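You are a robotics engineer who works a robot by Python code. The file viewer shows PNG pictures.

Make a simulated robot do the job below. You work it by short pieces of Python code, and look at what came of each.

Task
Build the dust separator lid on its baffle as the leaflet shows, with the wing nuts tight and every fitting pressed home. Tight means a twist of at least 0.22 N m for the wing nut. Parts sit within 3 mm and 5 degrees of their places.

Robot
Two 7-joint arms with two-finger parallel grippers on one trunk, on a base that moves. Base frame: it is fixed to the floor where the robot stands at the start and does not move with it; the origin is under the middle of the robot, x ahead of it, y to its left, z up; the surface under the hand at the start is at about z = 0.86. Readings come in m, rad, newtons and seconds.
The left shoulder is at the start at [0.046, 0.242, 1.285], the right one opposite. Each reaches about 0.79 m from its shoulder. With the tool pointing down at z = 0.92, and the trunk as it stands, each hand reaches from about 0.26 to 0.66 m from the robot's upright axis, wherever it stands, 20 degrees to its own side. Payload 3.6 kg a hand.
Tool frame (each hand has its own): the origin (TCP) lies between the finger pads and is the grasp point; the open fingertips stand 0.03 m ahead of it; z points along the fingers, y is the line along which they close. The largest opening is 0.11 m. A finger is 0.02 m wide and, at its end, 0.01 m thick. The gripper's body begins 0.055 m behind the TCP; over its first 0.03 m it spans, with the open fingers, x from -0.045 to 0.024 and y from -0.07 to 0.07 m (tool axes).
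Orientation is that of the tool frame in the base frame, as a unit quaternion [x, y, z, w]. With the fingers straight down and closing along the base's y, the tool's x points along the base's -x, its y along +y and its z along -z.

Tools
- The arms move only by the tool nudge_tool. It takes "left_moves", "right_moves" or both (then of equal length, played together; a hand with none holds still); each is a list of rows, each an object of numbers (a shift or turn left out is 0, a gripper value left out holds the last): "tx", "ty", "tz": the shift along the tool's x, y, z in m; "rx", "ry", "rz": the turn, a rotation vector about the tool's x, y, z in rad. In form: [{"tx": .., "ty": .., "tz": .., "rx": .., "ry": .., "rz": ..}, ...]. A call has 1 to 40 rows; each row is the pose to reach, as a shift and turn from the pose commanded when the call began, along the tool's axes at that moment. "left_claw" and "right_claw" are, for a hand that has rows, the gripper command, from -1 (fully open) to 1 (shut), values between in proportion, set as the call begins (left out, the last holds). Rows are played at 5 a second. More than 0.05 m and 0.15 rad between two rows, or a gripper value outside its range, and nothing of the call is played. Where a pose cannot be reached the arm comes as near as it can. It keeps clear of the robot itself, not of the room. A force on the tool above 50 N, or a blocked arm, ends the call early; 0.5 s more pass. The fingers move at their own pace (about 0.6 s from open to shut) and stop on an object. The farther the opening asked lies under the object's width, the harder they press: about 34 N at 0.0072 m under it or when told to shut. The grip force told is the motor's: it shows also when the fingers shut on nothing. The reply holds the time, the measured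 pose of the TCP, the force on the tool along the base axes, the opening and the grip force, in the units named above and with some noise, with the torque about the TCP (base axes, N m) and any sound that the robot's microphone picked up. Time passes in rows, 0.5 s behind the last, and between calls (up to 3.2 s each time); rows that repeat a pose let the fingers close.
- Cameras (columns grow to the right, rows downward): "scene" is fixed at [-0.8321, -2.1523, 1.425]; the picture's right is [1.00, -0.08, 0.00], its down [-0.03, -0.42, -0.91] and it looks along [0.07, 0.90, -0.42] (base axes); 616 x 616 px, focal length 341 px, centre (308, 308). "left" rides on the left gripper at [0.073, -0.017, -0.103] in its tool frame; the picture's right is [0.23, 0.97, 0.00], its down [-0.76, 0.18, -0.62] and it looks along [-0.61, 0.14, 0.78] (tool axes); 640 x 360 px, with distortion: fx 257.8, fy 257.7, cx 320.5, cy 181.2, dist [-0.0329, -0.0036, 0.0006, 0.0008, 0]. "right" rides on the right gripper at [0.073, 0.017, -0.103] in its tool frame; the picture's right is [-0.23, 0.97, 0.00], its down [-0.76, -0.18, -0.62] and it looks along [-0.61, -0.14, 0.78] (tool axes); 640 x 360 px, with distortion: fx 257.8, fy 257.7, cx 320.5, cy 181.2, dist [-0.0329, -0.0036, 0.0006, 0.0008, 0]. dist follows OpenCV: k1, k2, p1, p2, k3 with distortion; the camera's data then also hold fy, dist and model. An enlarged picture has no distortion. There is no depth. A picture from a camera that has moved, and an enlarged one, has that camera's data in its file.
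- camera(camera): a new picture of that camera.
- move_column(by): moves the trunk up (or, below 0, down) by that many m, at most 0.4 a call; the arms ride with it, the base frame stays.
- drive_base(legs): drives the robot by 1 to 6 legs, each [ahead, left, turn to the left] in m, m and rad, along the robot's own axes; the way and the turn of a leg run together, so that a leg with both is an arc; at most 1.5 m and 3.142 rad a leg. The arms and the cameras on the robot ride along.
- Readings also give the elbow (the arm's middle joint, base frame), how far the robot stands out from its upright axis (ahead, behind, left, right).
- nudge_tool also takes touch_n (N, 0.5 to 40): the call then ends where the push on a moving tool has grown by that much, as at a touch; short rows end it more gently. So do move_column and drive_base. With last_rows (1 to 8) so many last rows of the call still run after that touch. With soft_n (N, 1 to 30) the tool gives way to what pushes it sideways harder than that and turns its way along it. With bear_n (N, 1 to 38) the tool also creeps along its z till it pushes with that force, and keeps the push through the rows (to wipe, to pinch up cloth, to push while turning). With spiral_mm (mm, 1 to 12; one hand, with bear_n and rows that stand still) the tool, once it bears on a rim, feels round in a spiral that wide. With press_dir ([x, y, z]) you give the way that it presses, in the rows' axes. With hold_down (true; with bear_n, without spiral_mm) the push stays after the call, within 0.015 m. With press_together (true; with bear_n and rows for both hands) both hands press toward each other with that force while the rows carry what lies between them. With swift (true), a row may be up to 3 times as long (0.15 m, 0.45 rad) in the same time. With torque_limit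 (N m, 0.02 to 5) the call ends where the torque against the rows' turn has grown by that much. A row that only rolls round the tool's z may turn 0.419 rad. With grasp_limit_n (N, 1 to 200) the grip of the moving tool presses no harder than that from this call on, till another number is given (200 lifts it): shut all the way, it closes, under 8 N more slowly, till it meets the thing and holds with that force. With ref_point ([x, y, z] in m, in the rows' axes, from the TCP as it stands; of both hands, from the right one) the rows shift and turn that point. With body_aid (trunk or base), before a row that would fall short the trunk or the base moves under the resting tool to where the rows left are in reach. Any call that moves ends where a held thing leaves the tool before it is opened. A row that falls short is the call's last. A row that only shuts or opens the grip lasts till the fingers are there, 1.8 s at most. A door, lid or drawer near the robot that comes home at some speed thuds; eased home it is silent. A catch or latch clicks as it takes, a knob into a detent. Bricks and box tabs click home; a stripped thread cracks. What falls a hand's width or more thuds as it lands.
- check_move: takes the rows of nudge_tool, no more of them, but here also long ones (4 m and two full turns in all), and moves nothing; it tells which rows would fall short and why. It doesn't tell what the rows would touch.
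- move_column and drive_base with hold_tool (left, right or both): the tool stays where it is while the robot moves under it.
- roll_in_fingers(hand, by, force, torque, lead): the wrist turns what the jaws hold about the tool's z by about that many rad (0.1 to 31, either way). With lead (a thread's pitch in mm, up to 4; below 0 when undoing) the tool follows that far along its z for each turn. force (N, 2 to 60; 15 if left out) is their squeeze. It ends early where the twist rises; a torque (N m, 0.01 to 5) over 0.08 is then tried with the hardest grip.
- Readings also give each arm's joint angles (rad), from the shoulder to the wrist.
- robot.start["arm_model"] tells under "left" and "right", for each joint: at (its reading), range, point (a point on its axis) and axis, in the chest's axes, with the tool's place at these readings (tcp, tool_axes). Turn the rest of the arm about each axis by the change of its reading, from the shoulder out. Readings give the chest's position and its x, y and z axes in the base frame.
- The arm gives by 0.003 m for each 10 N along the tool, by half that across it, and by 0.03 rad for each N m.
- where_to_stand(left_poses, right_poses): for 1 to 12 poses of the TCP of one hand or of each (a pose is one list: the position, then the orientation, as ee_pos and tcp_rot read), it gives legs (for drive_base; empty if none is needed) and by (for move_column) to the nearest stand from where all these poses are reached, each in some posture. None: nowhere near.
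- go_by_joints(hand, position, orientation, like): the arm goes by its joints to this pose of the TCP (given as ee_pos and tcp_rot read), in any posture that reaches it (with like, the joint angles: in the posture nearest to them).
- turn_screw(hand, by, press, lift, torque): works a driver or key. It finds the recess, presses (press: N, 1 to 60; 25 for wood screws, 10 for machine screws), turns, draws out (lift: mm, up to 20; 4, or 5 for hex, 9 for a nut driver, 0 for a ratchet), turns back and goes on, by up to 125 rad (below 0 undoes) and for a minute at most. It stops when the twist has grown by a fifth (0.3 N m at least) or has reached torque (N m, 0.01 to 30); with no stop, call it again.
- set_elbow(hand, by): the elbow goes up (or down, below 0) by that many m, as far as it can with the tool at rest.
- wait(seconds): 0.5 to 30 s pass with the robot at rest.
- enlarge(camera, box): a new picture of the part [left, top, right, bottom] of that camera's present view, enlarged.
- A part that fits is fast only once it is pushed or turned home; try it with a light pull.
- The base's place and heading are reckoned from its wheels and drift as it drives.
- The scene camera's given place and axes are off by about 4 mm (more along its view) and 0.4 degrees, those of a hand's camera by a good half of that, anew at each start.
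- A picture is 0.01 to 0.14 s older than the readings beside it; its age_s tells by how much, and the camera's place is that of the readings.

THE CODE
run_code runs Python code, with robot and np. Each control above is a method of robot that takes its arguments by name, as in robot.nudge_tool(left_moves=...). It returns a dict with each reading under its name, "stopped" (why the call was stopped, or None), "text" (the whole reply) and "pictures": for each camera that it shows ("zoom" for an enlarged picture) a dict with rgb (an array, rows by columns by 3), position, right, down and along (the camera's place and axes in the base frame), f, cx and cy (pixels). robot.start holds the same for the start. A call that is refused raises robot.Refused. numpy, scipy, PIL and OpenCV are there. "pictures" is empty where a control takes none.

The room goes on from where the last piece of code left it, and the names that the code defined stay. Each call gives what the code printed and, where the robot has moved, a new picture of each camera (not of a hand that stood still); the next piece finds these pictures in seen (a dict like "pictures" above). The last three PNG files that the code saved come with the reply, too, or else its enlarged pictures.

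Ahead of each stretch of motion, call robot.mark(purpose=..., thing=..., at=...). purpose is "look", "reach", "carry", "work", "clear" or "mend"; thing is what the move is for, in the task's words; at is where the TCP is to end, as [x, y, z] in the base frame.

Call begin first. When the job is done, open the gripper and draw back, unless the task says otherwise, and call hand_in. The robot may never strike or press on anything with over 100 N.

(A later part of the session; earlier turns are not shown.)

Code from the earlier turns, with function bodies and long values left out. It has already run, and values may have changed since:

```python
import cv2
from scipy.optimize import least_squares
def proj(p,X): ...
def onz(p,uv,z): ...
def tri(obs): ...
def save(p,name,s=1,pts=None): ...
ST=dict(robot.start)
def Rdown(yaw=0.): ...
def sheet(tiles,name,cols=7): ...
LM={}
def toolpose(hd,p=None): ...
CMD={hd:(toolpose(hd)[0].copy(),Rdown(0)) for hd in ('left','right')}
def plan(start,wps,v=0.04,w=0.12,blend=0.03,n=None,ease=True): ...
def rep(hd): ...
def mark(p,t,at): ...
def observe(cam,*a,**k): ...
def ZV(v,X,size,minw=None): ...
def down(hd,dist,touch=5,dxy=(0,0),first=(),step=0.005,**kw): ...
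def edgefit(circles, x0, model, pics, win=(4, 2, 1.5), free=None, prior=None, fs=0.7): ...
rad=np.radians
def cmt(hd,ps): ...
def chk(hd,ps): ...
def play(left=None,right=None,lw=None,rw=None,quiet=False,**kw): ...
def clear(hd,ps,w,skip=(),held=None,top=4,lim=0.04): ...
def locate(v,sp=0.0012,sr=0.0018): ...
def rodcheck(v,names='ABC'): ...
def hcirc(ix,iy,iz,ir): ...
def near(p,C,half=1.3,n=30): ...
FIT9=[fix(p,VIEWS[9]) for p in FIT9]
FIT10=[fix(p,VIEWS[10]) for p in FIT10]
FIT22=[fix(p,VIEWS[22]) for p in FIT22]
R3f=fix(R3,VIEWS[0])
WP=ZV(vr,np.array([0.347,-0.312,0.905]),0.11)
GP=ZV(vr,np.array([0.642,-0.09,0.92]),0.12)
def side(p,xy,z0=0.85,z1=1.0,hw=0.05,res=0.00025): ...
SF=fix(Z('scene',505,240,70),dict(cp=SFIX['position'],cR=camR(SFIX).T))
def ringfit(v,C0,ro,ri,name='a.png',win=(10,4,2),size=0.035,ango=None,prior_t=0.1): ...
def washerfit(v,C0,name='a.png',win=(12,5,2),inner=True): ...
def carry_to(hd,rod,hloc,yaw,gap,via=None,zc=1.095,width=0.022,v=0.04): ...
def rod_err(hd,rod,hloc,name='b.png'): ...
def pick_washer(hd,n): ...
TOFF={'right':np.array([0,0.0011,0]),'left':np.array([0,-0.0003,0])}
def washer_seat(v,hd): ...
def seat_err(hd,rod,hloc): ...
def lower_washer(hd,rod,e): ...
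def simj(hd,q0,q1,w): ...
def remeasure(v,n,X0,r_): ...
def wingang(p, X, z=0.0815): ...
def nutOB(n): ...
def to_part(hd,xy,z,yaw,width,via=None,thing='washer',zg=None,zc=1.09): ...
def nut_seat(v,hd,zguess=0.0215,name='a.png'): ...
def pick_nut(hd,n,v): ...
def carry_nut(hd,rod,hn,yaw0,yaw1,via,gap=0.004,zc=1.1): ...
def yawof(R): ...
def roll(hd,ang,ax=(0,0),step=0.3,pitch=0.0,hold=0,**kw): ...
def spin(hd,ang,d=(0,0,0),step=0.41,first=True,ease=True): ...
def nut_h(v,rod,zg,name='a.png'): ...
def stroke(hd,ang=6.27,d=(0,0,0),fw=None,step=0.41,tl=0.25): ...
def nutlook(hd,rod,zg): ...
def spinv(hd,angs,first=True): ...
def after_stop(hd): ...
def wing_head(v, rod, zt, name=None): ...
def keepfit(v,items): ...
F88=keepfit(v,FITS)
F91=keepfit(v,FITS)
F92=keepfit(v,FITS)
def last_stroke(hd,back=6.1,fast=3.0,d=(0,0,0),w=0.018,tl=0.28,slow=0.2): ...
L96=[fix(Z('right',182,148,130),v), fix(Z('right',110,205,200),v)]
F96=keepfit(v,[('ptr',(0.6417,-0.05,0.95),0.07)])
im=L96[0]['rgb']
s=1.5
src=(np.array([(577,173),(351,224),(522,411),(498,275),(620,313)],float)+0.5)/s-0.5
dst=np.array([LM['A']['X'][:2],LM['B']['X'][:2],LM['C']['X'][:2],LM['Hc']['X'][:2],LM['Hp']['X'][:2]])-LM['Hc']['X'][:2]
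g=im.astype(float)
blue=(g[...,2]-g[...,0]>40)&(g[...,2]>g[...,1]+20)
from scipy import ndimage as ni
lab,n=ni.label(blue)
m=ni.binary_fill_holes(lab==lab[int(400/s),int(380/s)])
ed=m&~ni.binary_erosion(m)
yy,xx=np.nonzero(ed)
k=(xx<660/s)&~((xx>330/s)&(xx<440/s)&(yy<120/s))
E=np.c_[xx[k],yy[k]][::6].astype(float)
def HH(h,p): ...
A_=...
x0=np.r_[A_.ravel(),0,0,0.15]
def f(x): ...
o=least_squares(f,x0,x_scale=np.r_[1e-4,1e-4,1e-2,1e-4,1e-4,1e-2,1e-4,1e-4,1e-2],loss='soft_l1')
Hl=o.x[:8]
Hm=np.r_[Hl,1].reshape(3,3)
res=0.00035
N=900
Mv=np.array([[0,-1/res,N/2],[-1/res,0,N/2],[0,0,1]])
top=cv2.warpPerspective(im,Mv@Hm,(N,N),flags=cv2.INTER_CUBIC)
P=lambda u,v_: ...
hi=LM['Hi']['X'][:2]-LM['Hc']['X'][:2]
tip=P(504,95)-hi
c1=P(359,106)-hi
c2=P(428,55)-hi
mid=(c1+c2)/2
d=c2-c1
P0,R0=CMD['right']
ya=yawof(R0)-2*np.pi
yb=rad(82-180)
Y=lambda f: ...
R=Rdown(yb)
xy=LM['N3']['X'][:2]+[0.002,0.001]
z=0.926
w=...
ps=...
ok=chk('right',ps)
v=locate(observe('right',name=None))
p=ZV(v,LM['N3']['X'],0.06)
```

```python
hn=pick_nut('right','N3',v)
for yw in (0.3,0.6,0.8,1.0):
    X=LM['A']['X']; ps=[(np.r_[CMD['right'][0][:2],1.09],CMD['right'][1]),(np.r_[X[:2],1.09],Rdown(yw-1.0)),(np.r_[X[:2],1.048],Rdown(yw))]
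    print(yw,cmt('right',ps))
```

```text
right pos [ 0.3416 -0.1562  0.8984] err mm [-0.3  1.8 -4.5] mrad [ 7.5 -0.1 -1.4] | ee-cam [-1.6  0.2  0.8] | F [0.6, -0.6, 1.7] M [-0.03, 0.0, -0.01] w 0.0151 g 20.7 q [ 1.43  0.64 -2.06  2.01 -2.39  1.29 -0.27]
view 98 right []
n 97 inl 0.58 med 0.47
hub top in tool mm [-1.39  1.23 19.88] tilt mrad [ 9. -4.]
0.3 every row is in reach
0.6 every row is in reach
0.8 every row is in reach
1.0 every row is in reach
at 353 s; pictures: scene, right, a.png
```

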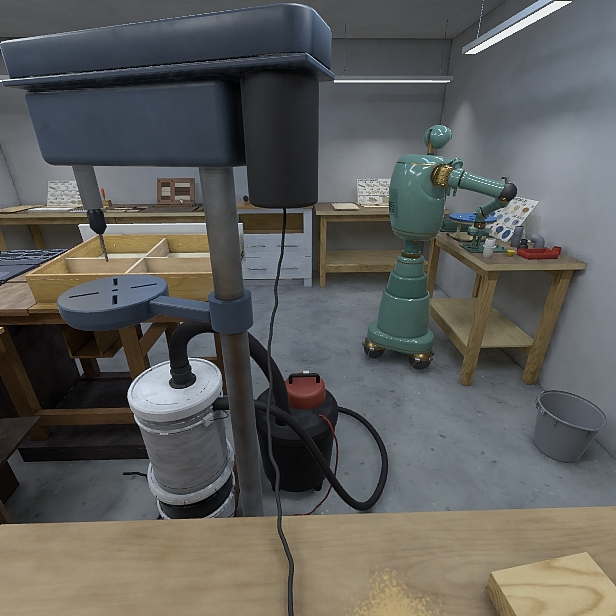

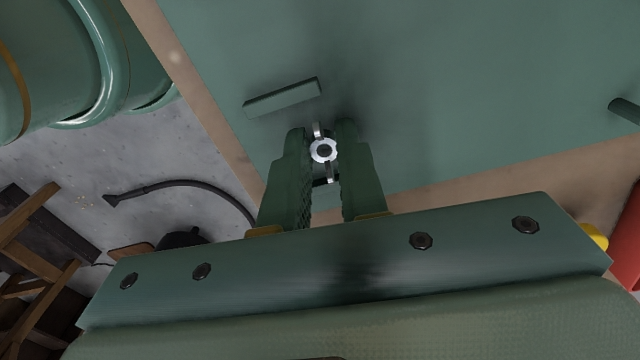

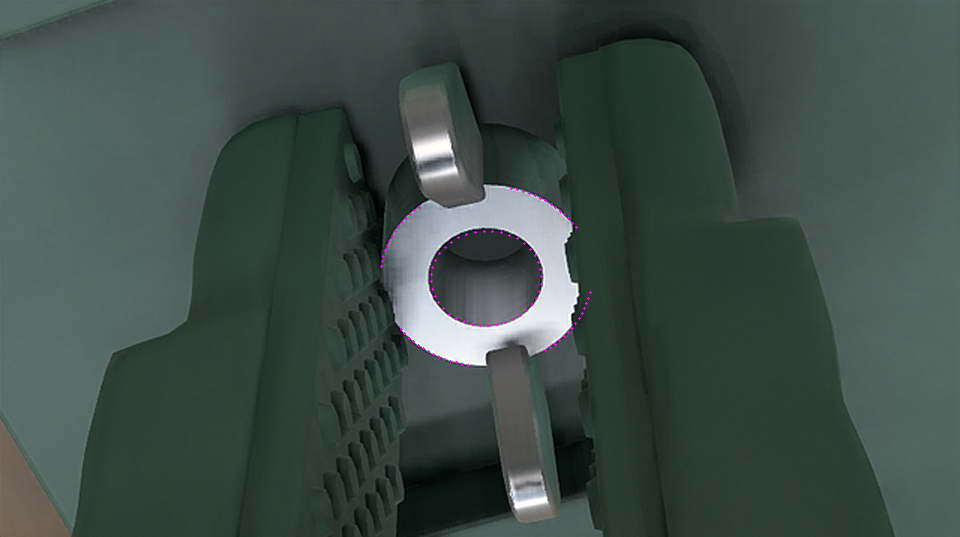

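```python
X=LM['A']['X']; yw=0.85
ps=[(np.r_[CMD['right'][0][:2],1.09],CMD['right'][1]),(np.r_[X[:2],1.09],Rdown(yw-1.0)),(np.r_[X[:2],1.048],Rdown(yw))]+[(np.r_[X[:2],1.048],Rdown(yw-t)) for t in np.linspace(0.5,6.0,12)]
t=cmt('right',ps); print(t)
if t.startswith('every'):
    carry_nut('right','A',hn,rad(-98),yw,via=(0.345,-0.02),gap=0.0055)
    print(ST.get("right joints allow a turn about the tool's z of"))
    v,e=seat_err('right','A',hn+[0,0,0.01])
    p=ZV(v,LM['A']['X']+[0,0,0.003],0.05); save(p,'a.png',1.5)
```

```text
every row is in reach
clearance [('rodA', 'finger', 6, 24), ('blue', 'finger', 25, 24)]
27
right pos [0.3678 0.1396 1.0643] err mm [-1.4 -1.3 -2.1] mrad [ 4.3  1.6 -4.3] | ee-cam [ 1.   0.2 -0.1] | F [0.3, 0.2, -0.1] M [-0.02, -0.03, 0.02] w 0.0151 g 19.8 q [ 1.82 -0.26 -1.91  1.37 -1.72  1.46 -2.86]
[6.283, 0.0]
view 99 right ['B', 'Hi']
drop (np.float64(0.0009295325440584813), 'B')
rod-held [-0.63  0.16 -4.75]
at 359 s; pictures: scene, right, a.png
```

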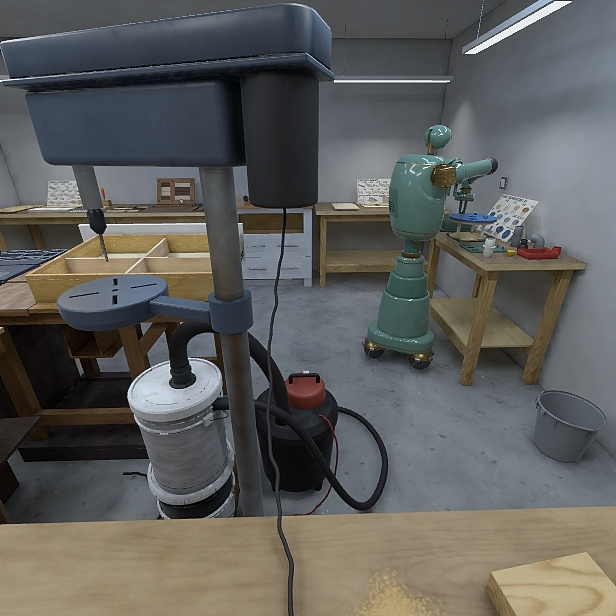

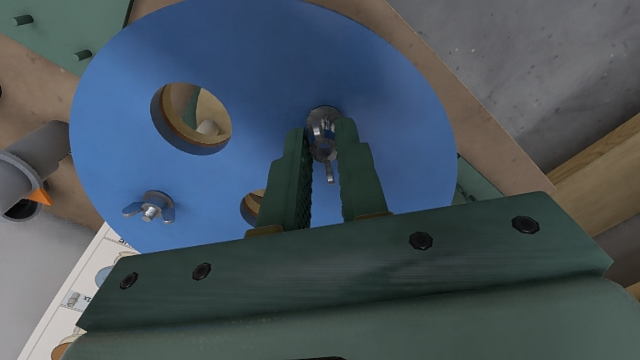

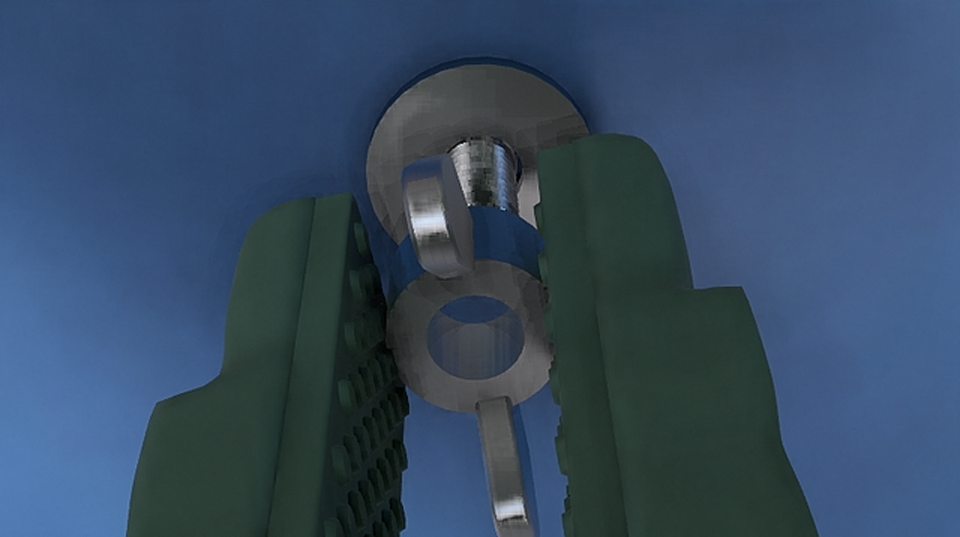

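```python
rc=rodcheck(v,'B')
X=LM['A']['X']; p=ZV(v,X+[0,0,-0.008],0.035)
th=np.linspace(0,2*np.pi,60); D=np.stack([np.cos(th),np.sin(th),0*th],1)
save(p,'a.png',1.5,np.vstack([proj(p,np.r_[X[:2],z]+0.004*D) for z in (1.013,1.022)])-0.5)
p2=ZV(v,LM['Hi']['X'],0.08); save(p2,'b.png',1.5,proj(p2,LM['Hi']['X']+0.0256*D)-0.5)
print('kin vs located',((toolpose('right')[0]-v['tP'])*1000).round(2),((v['ee'][0]-v['tP'])*1000).round(2))
```

```text
B [ 1.27 -1.06  0.  ] 1.0
kin vs located [-2.08 -0.98 -1.31] [-1.05 -0.78 -1.4 ]
at 359 s; pictures: r.png, a.png, b.png
```

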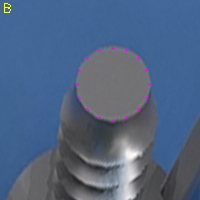

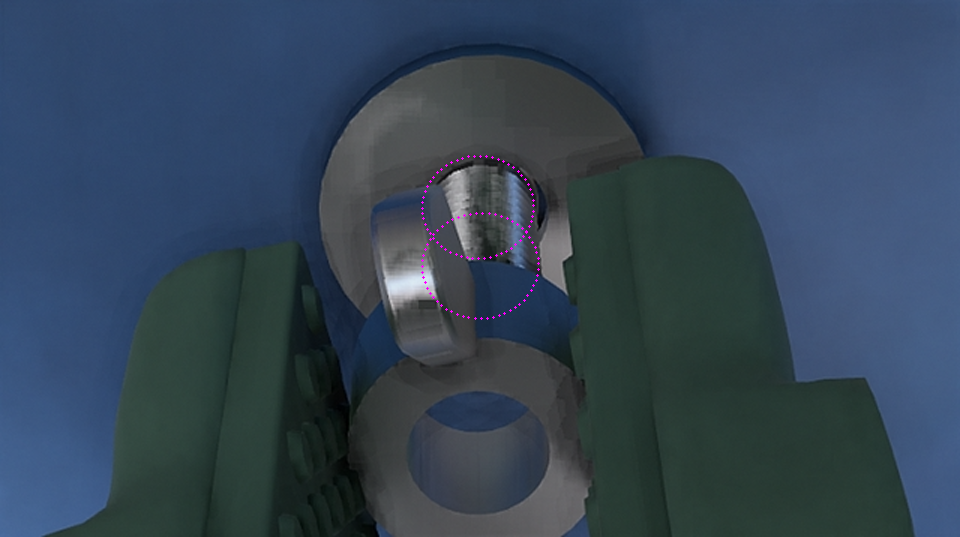

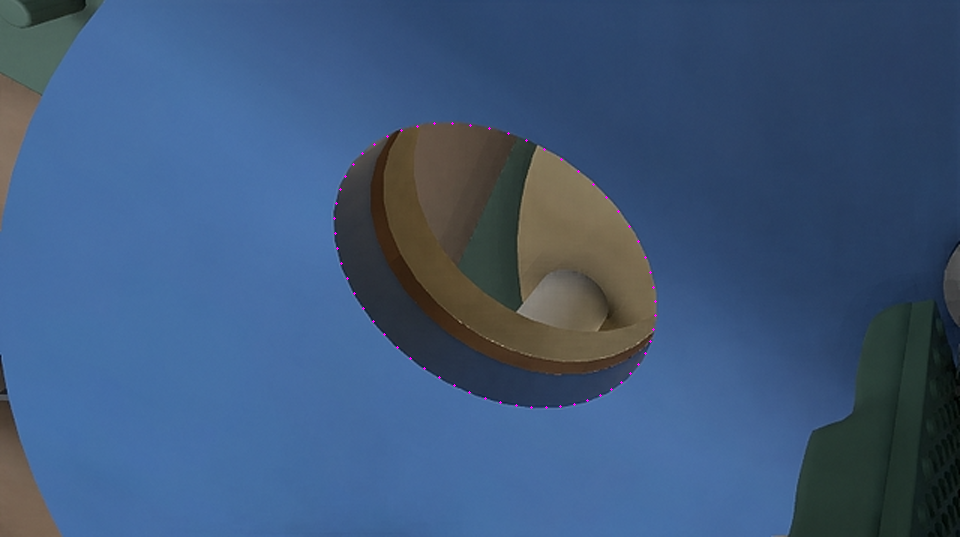

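```python
mark('carry','wing nut',CMD['right'][0]+[0,0,-0.018])
r=down('right',0.022,touch=4,dxy=(e[0]*0.5+0.0001,e[1]*0.6+0.0002),first=(0.002,0.004,0.0055,0.007),step=0.002)
print(r['stopped'])
v,e=seat_err('right','A',hn+[0,0,0.01])
hn2=nut_seat(v,'right',hn[2])
```

```text
>> ["stopped in row 5 (right hand): the force on the tool changed by as much as was asked; the commanded pose now lies on the row's line, as far along as the tool got"]
right pos [0.368  0.1405 1.0616] err mm [-1.  -0.7  0.3] mrad [ 1.3  2.3 -4.5] | ee-cam [ 0.7 -0.3 -0.5] | F [-1.0, -1.8, 1.1] M [-0.04, 0.05, 0.01] w 0.0151 g 19.5 q [ 1.81 -0.26 -1.92  1.36 -1.73  1.46 -2.86]
stopped in row 5 (right hand): the force on the tool changed by as much as was asked; the commanded pose now lies on the row's line, as far along as the tool got
view 100 right ['B', 'Hi']
drop (np.float64(0.0010117512552184867), 'B')
rod-held [ 0.2  -1.19 -1.28]
n 90 inl 0.63 med 0.43
hub top in tool mm [-1.24  1.27 19.61] tilt mrad [-13.   9.]
at 361 s; pictures: scene, right, a.png
```

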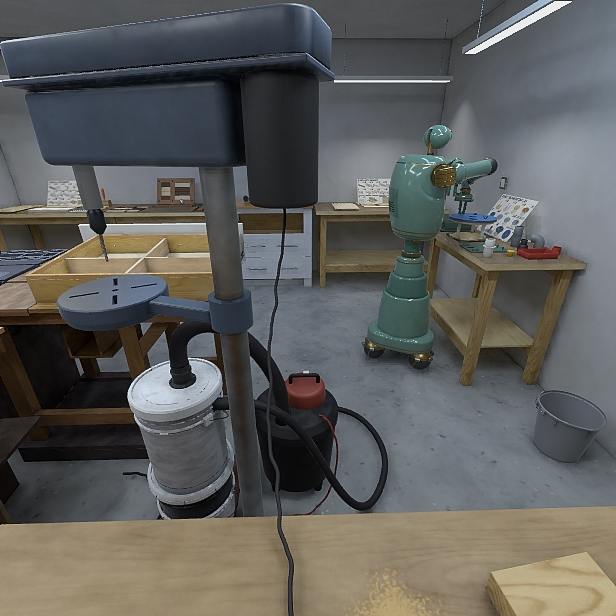

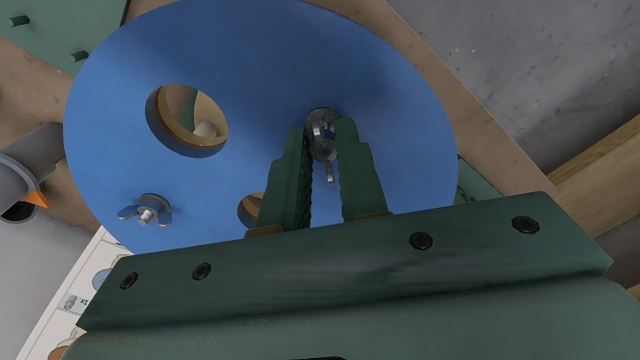

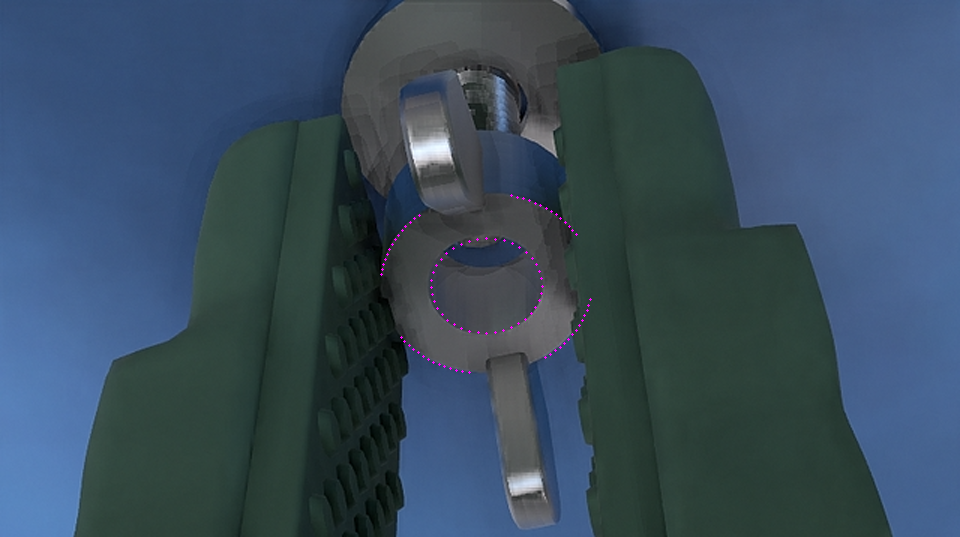

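```python
r=down('right',0.018,touch=4,dxy=(-0.0001,-0.0008),first=(0.0003,0.0015,0.003),step=0.002)
print(r['stopped'])
v,e=seat_err('right','A',hn+[0,0,0.01])
hn2=nut_seat(v,'right',hn[2])
```

```text
>> ["stopped in row 10 (right hand): the force on the tool changed by as much as was asked; the commanded pose now lies on the row's line, as far along as the tool got"]
right pos [0.3686 0.1397 1.0496] err mm [-0.3 -0.7  0.8] mrad [ 2.3  1.5 -3.9] | ee-cam [ 0.6  0.2 -1.5] | F [-0.9, -0.6, 1.0] M [-0.07, 0.03, 0.0] w 0.0151 g 19.5 q [ 1.79 -0.27 -1.94  1.36 -1.74  1.43 -2.85]
stopped in row 10 (right hand): the force on the tool changed by as much as was asked; the commanded pose now lies on the row's line, as far along as the tool got
view 101 right ['Hi']
rod-held [ 0.61 -0.28 11.4 ]
n 80 inl 0.75 med 0.28
hub top in tool mm [-1.84  1.1  21.  ] tilt mrad [ 4. -4.]
at 363 s; pictures: scene, right, a.png
```

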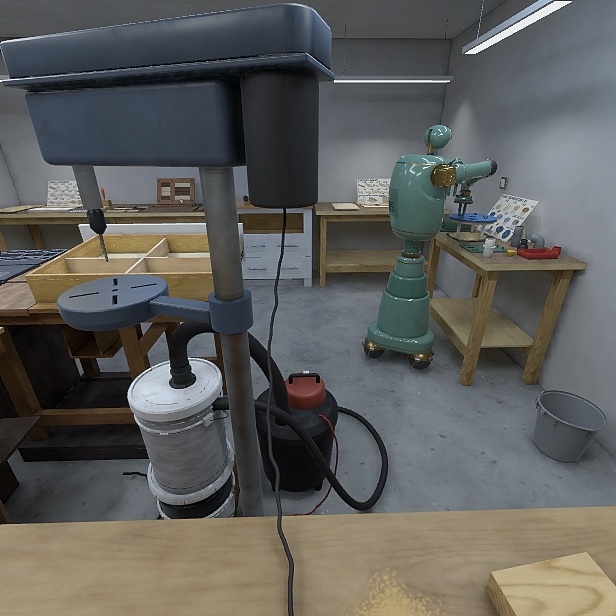

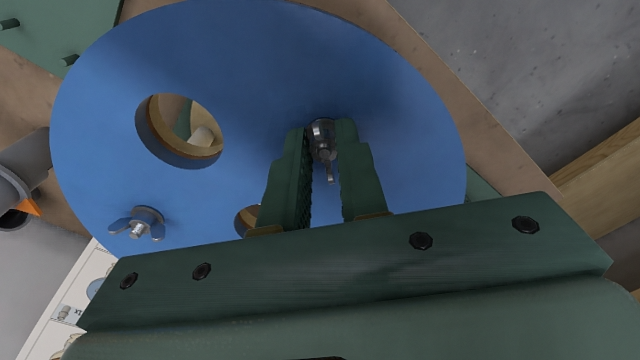

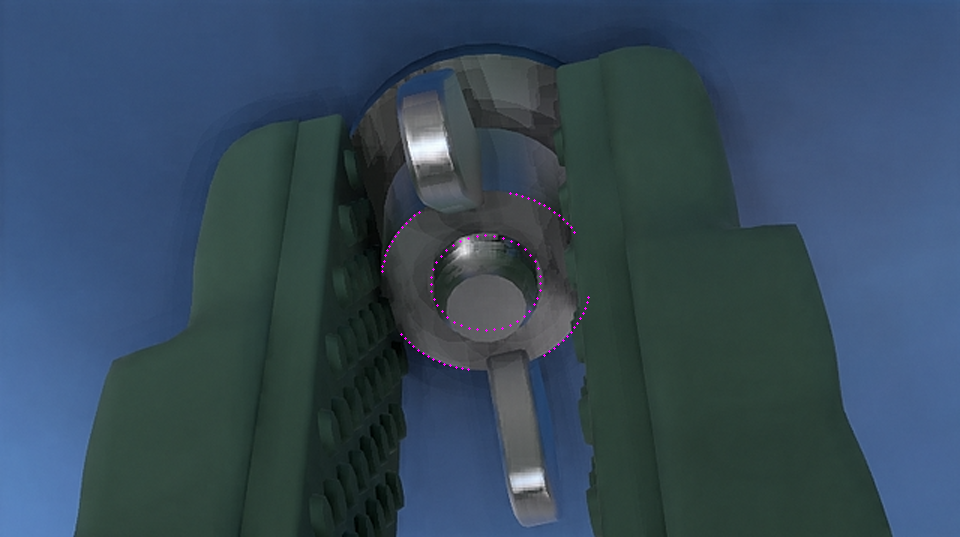

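```python
mark('work','wing nut',CMD['right'][0]+[0,0,-0.001])
t=cmt('right',spin('right',6.1,first=False)); print(t); assert t.startswith('every')
r=roll('right',6.1,ax=(-0.0012,0),step=0.35,bear_n=3,torque_limit=0.3); print(r['stopped'],r["right joints allow a turn about the tool's z of"])
rep('right')
v,zt=nutlook('right','A',1.0266)
```

```text
every row is in reach
None [0.175, -6.283]
right pos [0.3699 0.1407 1.0479] err mm [ 0.8  0.4 -1. ] mrad [ 7.8 -3.2 -6.3] | ee-cam [-0.7 -0.1 -0.8] | F [2.2, 3.0, 0.9] M [0.04, -0.13, 0.05] w 0.0143 g 17.0 q [ 1.41 -0.21 -1.53  1.36 -2.44  1.95  3.04]
view 102 right ['B', 'Hi']
rod in tool [ 0.55  1.5  16.  ] yaw 58.9
hub top z 1.0271 gap to washer mm 4.10  = 20.6 rad
at 367 s; pictures: scene, right, a.png
```

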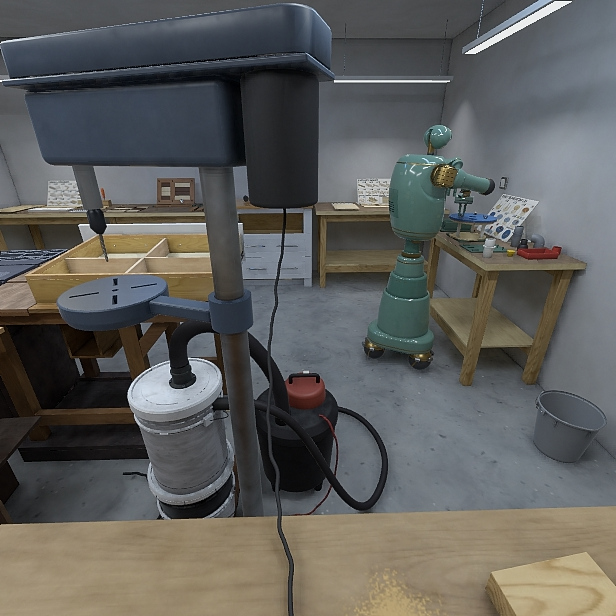

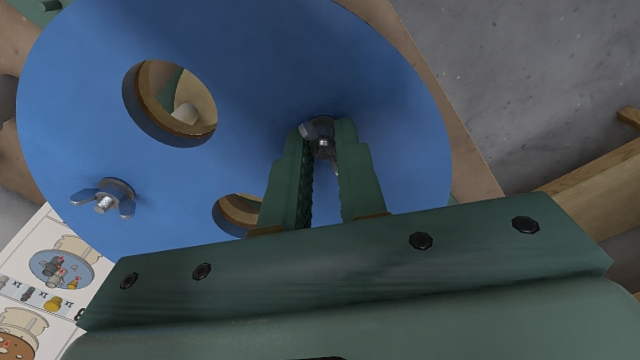

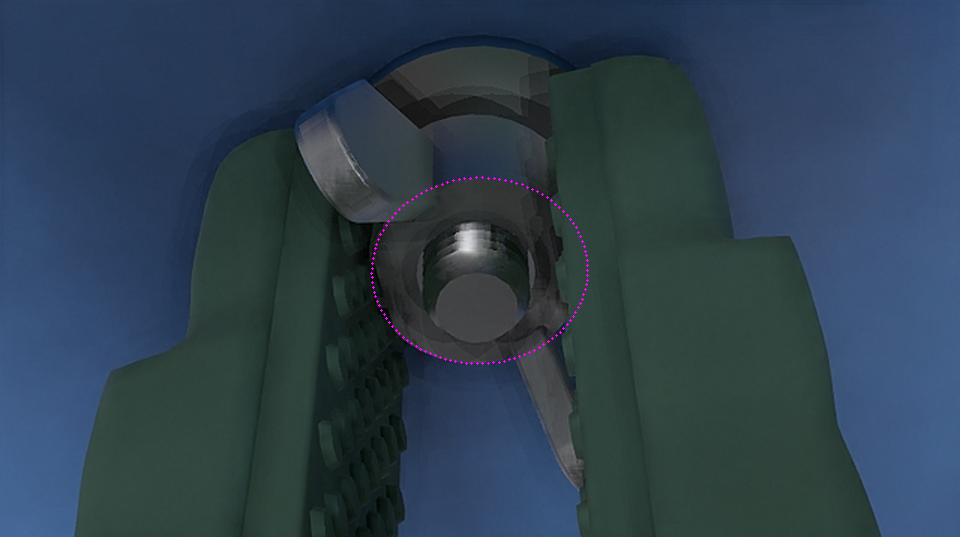

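```python
r=stroke('right',ang=6.15,d=(0.0,0.0004,0)); print(r['stopped'])
if not r['stopped']:
    r=stroke('right',ang=6.15); print(r['stopped'])
v,zt=nutlook('right','A',1.0238)
```

```text
right pos [0.3693 0.1399 1.0473] err mm [ 0.2 -0.8 -1.5] mrad [ 6.5 -5.  -9.5] | ee-cam [-0.2  0.9 -0.5] | F [1.8, -0.3, 0.7] M [-0.02, -0.04, 0.03] w 0.0192 g 0.9 q [ 1.41 -0.21 -1.51  1.37 -2.48  1.99  3.02]
None
right pos [0.3694 0.1394 1.0449] err mm [ 0.3 -1.3 -3.9] mrad [ 6.3 -1.7 -4.8] | ee-cam [0.6 1.2 0.8] | F [1.0, -0.3, 1.1] M [-0.03, 0.01, 0.02] w 0.019 g 0.7 q [ 1.42 -0.21 -1.52  1.36 -2.45  1.97  3.02]
None
view 103 right ['A', 'B', 'Hi']
rod in tool [ 0.21  2.06 15.34] yaw 59.1
hub top z 1.0244 gap to washer mm 1.40  = 7.0 rad
at 385 s; pictures: scene, right, a.png
```

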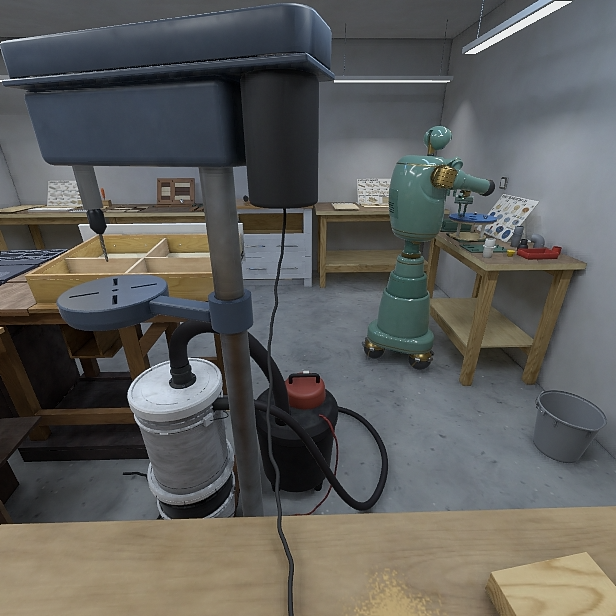

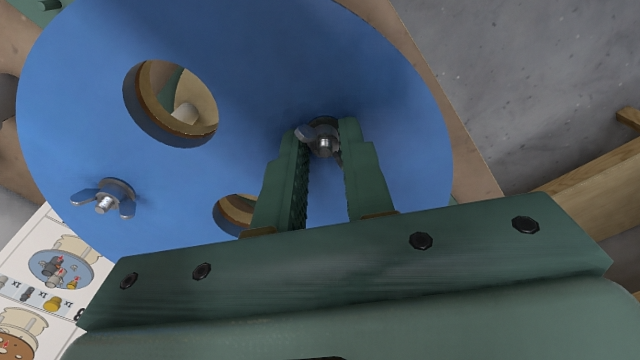

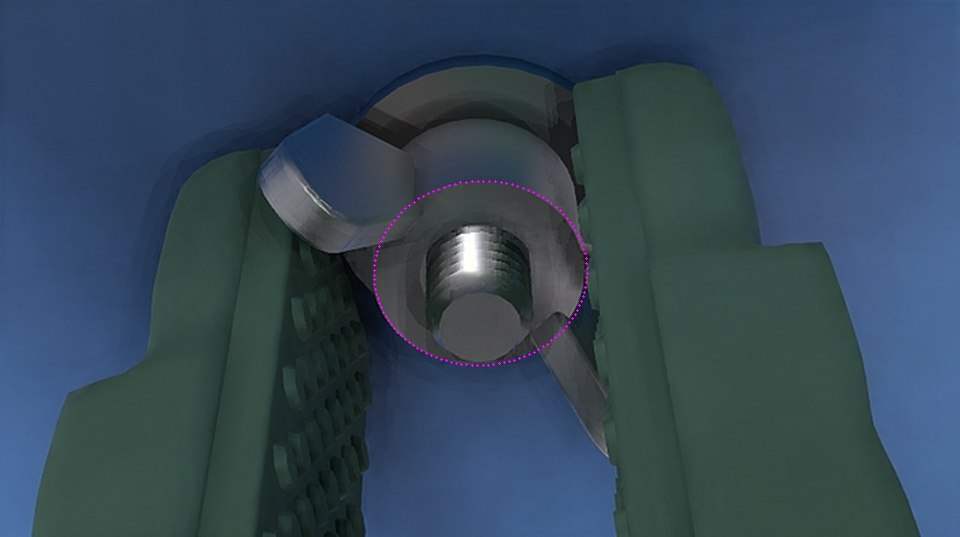

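```python
r=last_stroke('right',back=6.15,fast=4.8,d=(-0.0002,0.0004,0.001))
if not r['stopped']:
    r=last_stroke('right',back=3.2,fast=0.9,w=0.015,tl=0.35,slow=0.12)
v,zt=nutlook('right','A',1.0226)
```

```text
turned 6.16 M [0.05, -0.02, 0.1] F [3.5, 2.4, 1.9] 0.0182 2.7
>> ['stopped in row 20 (right hand): the torque grew by the amount asked; the commanded pose is now the measured one']
turned 2.65 M [0.08, 0.04, 0.3] F [4.3, 1.4, -0.3] 0.018 11.4
view 104 right ['B', 'Hc', 'Hi']
rod in tool [ 1.71  0.68 15.88] yaw 90.2
hub top z 1.0228 gap to washer mm -0.20  = -1.0 rad
at 405 s; pictures: scene, right, a.png
```

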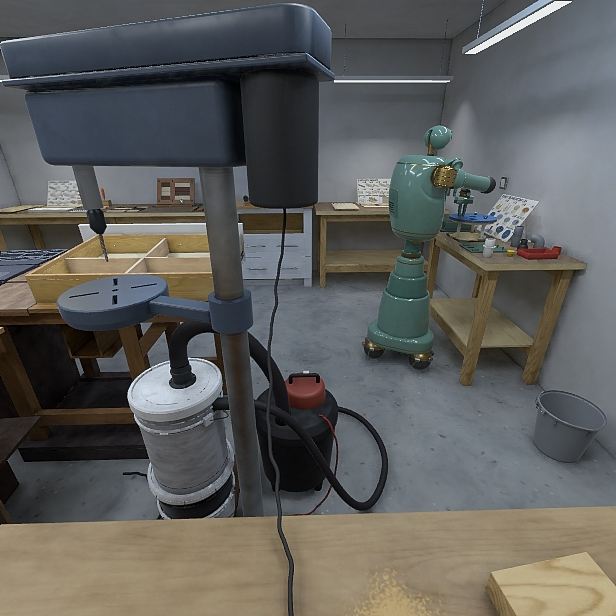

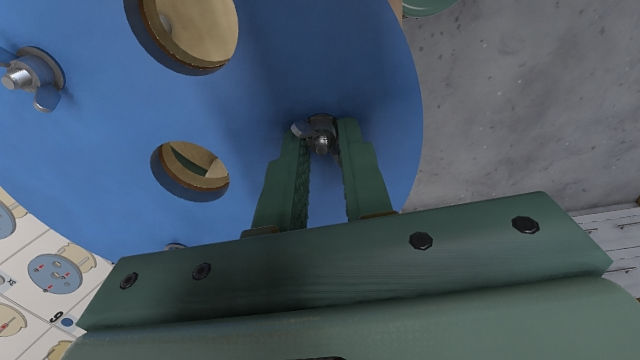

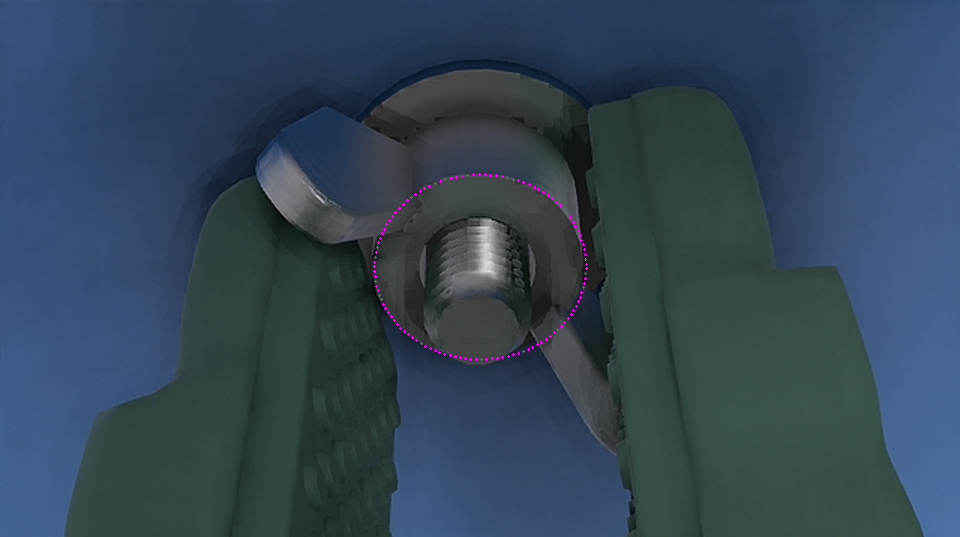

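```python
print({k:list(d.keys()) for k,d in dict(F88=F88,F91=F91,F92=F92,F96=F96).items()})
for k in ('FIT9','FIT10','FIT22','R3f','WP','GP','SF'):
    o_=globals()[k]; print(k,type(o_),len(o_),[ (np.round(p['position'],3),round(p['f'])) for p in (o_ if isinstance(o_,(list,tuple)) else [o_]) if isinstance(p,dict) and 'position' in p])
save(np.vstack([np.hstack([F91['grey']['rgb'],F91['black']['rgb']]),np.hstack([F91['elbow']['rgb'],F91['cuff']['rgb']])]),'a.png')
save(np.vstack([np.hstack([F88['grey']['rgb'],F88['black']['rgb']]),np.hstack([F96['ptr']['rgb'],F88['cuff']['rgb']])]),'b.png')
```

```text
{'F88': ['grey', 'black', 'elbow', 'cuff'], 'F91': ['grey', 'black', 'elbow', 'cuff'], 'F92': ['grey', 'black', 'elbow', 'cuff'], 'F96': ['ptr']}
FIT9 <class 'list'> 5 [(array([0.368, 0.406, 1.293]), 1137), (array([0.368, 0.406, 1.293]), 931), (array([0.368, 0.406, 1.293]), 639), (array([0.368, 0.406, 1.293]), 1272), (array([0.368, 0.406, 1.293]), 258)]
FIT10 <class 'list'> 4 [(array([ 0.443, -0.085,  1.13 ]), 663), (array([ 0.443, -0.085,  1.13 ]), 1236), (array([ 0.443, -0.085,  1.13 ]), 863), (array([ 0.443, -0.085,  1.13 ]), 258)]
FIT22 <class 'list'> 3 [(array([ 0.442, -0.146,  1.125]), 830), (array([ 0.442, -0.146,  1.125]), 835), (array([ 0.442, -0.146,  1.125]), 1511)]
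R3f <class 'dict'> 9 [(array([ 0.283, -0.196,  1.34 ]), 672)]
WP <class 'dict'> 9 [(array([ 0.28 , -0.046,  1.338]), 1143)]
GP <class 'dict'> 9 [(array([ 0.28 , -0.046,  1.338]), 1536)]
SF <class 'dict'> 9 [(array([-0.833, -2.155,  1.424]), 2998)]
at 405 s; pictures: a.png, b.png
```

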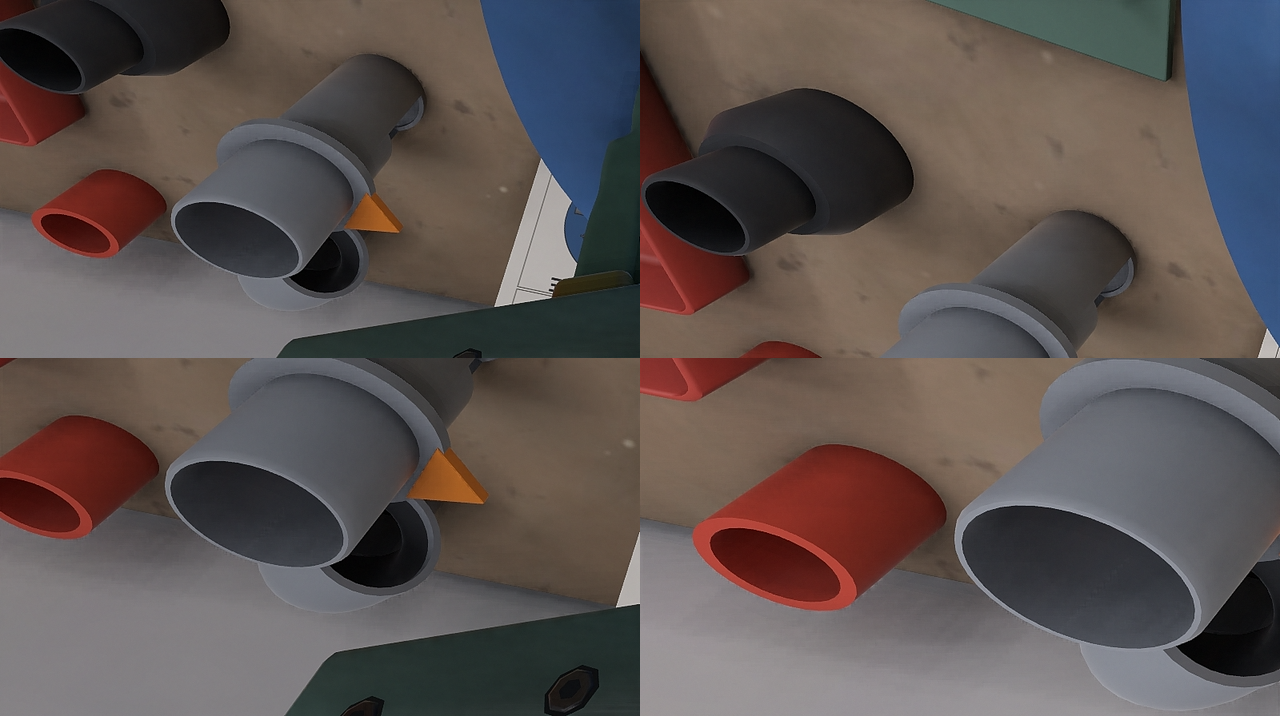

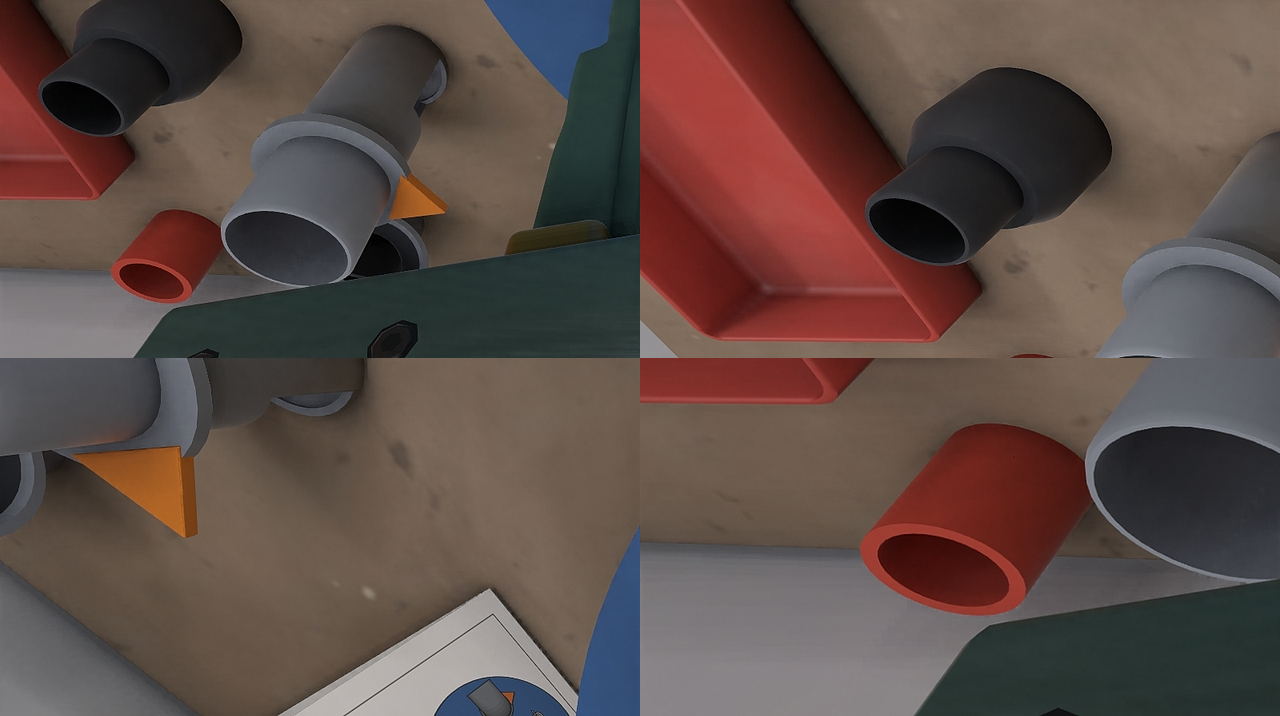

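```python
def pad(im): return cv2.resize(im,(640,360)) if im.shape[:2]!=(360,640) else im
ims=[pad(p['rgb']) for p in FIT9[:4]+FIT10[:3]+FIT22+[R3f,WP,GP]]
for i,im in enumerate(ims): ims[i]=np.ascontiguousarray(im.copy()); cv2.putText(ims[i],str(i),(5,25),0,0.8,(255,255,0),2)
sheet(ims[:4],'a.png',2); sheet(ims[4:8],'b.png',2); sheet(ims[8:],'c.png',2)
```

```text
at 405 s; pictures: a.png, b.png, c.png
```

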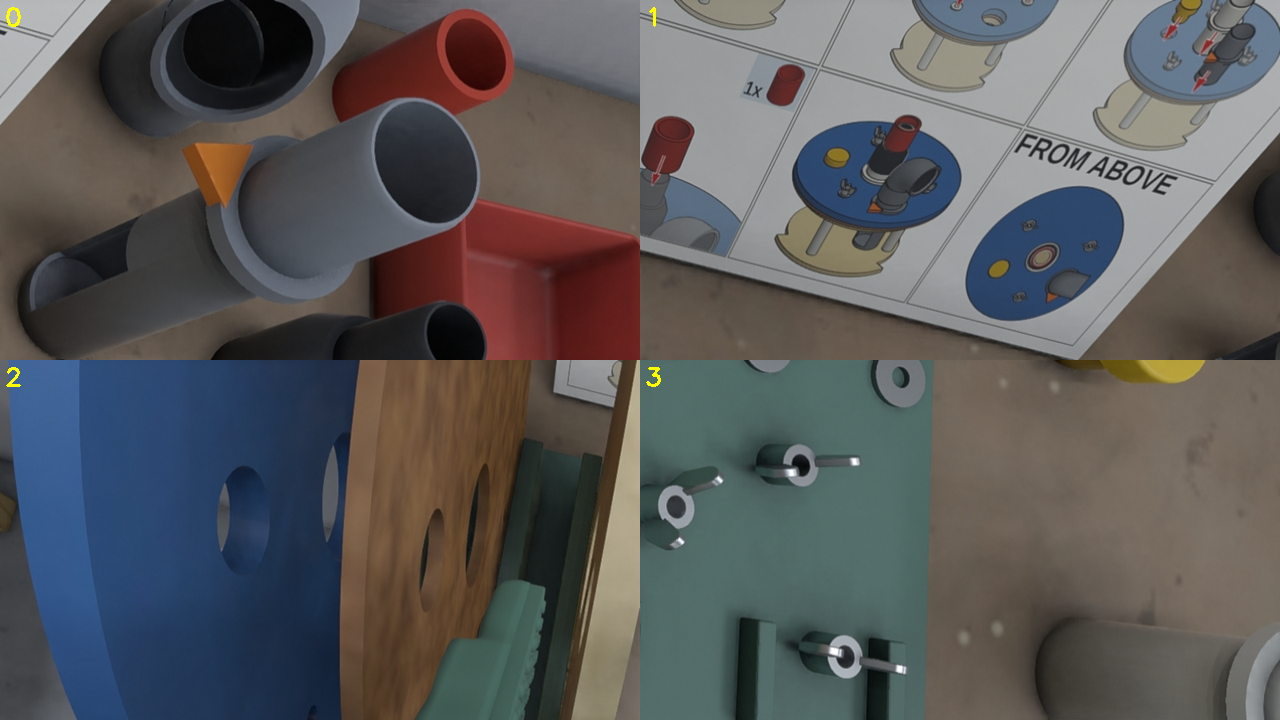

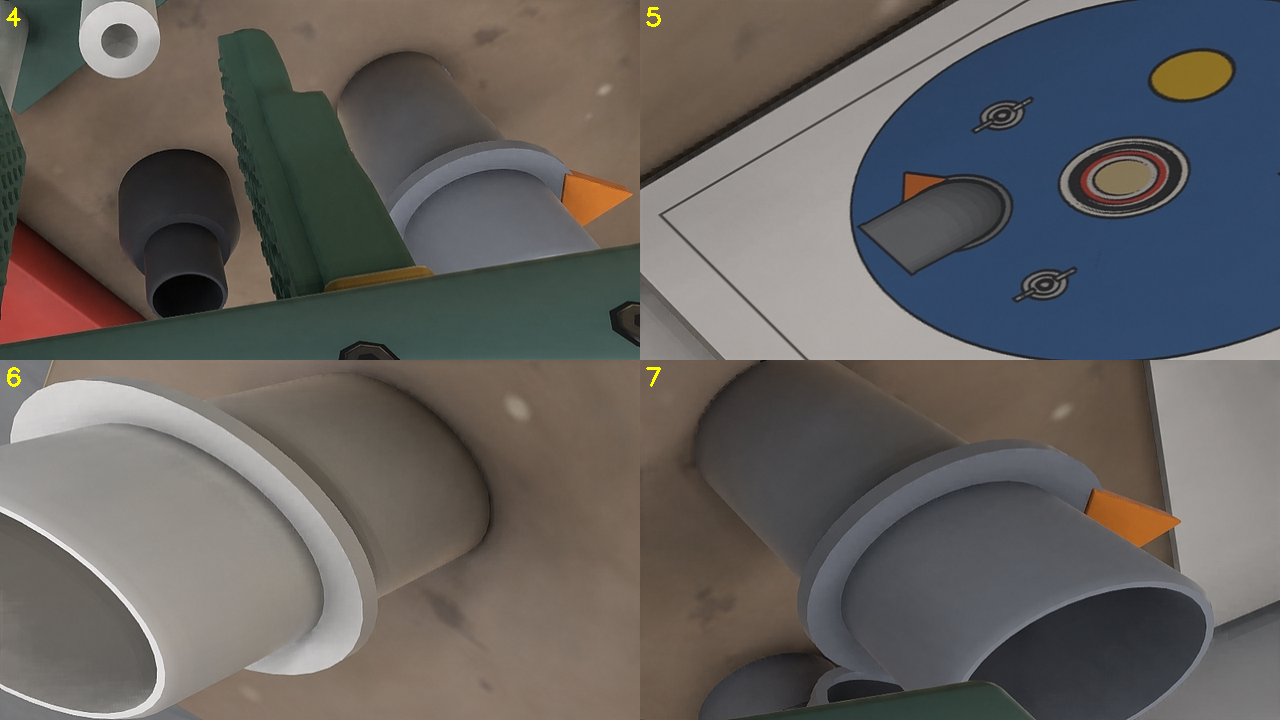

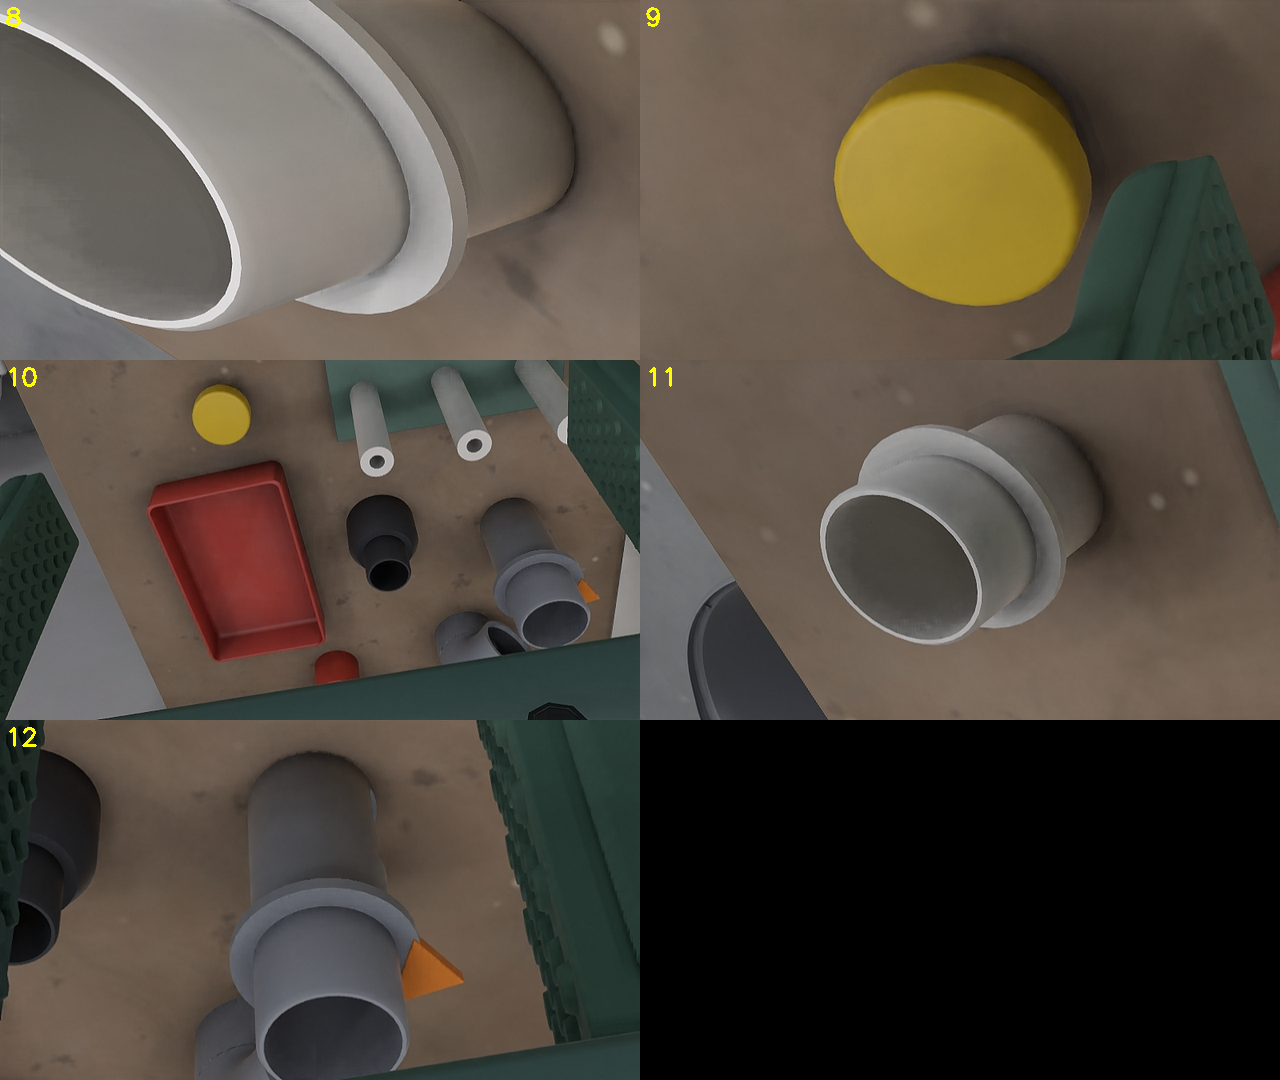

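```python
def show(pics,ov,name,cols=2):
    ims=[]
    for p,o in zip(pics,ov):
        im=np.ascontiguousarray(p['rgb'].copy())
        for u,w_ in o:
            if np.isfinite(u) and abs(u)<5000 and abs(w_)<5000: cv2.circle(im,(int(round(u-.5)),int(round(w_-.5))),1,(255,0,255),-1)
        ims.append(pad(im))
    sheet(ims,name,cols)
# plug
pics=[FIT22[2],R3f]
X=tri(pics,[(317,194),(220,57)]) if False else None
for z in (0.885,0.89,0.895): print(z,onz(FIT22[2],(318,198),z),onz(R3f,(221,418-360),z))
for z in (0.96,0.965,0.97): print(z,onz(WP,(902-640,565-360),z))
```

```text
0.885 [ 0.482  -0.2991  0.885 ] [ 0.4839 -0.297   0.885 ]
0.89 [ 0.4811 -0.2959  0.89  ] [ 0.4817 -0.2959  0.89  ]
0.895 [ 0.4803 -0.2927  0.895 ] [ 0.4795 -0.2948  0.895 ]
0.96 [ 0.3389 -0.3029  0.96  ]
0.965 [ 0.3381 -0.2995  0.965 ]
0.97 [ 0.3373 -0.2961  0.97  ]
at 405 s; pictures: none, as the robot has not moved
```

```python
full=np.linspace(0,2*np.pi,72,endpoint=False)
pics=[FIT22[2],R3f]
x0=np.array([0.4813,-0.296,0.89,0.0195])
xp,ov=edgefit([(hcirc(0,1,2,3),near(pics[0],x0,1.5)+np.pi,[0]),(hcirc(0,1,2,3),full,[1])],x0,None,pics,win=(6,3,2)); print('plug',xp)
Cp=xp[:3]
s1=side(FIT22[2],xp[:2],0.85,0.91,0.04,0.0002); s2=side(SF,xp[:2],0.85,0.91,0.04,0.0002)
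picsW=[FIT22[1],FIT10[2],WP]
x0=np.array([0.338,-0.2995,0.965,0.025,0.922,0.0325])
xw,ovw=edgefit([(hcirc(0,1,2,3),near(WP,x0,1.5)+np.pi,[0,1,2]),(hcirc(0,1,0.861,3),near(picsW[0],x0,0.9),[0,1]),(hcirc(0,1,0.861,3),near(WP,x0,0.9),[2]),(hcirc(0,1,4,5),near(picsW[0],x0,1.8),[0,1]),(hcirc(0,1,4,5),near(WP,x0,1.8),[2])],x0,None,picsW,win=(12,6,3,2)); print('white',xw)
show(pics+picsW,ov+ovw,'a.png'); save(np.hstack([s1,s2]),'b.png')
```

```text
n 102 inl 0.99 med 0.18
plug [ 0.4814 -0.2955  0.892   0.0207]
n 209 inl 0.89 med 0.3
white [ 0.3392 -0.2994  0.966   0.0238  0.9261  0.033 ]
at 405 s; pictures: a.png, b.png
```

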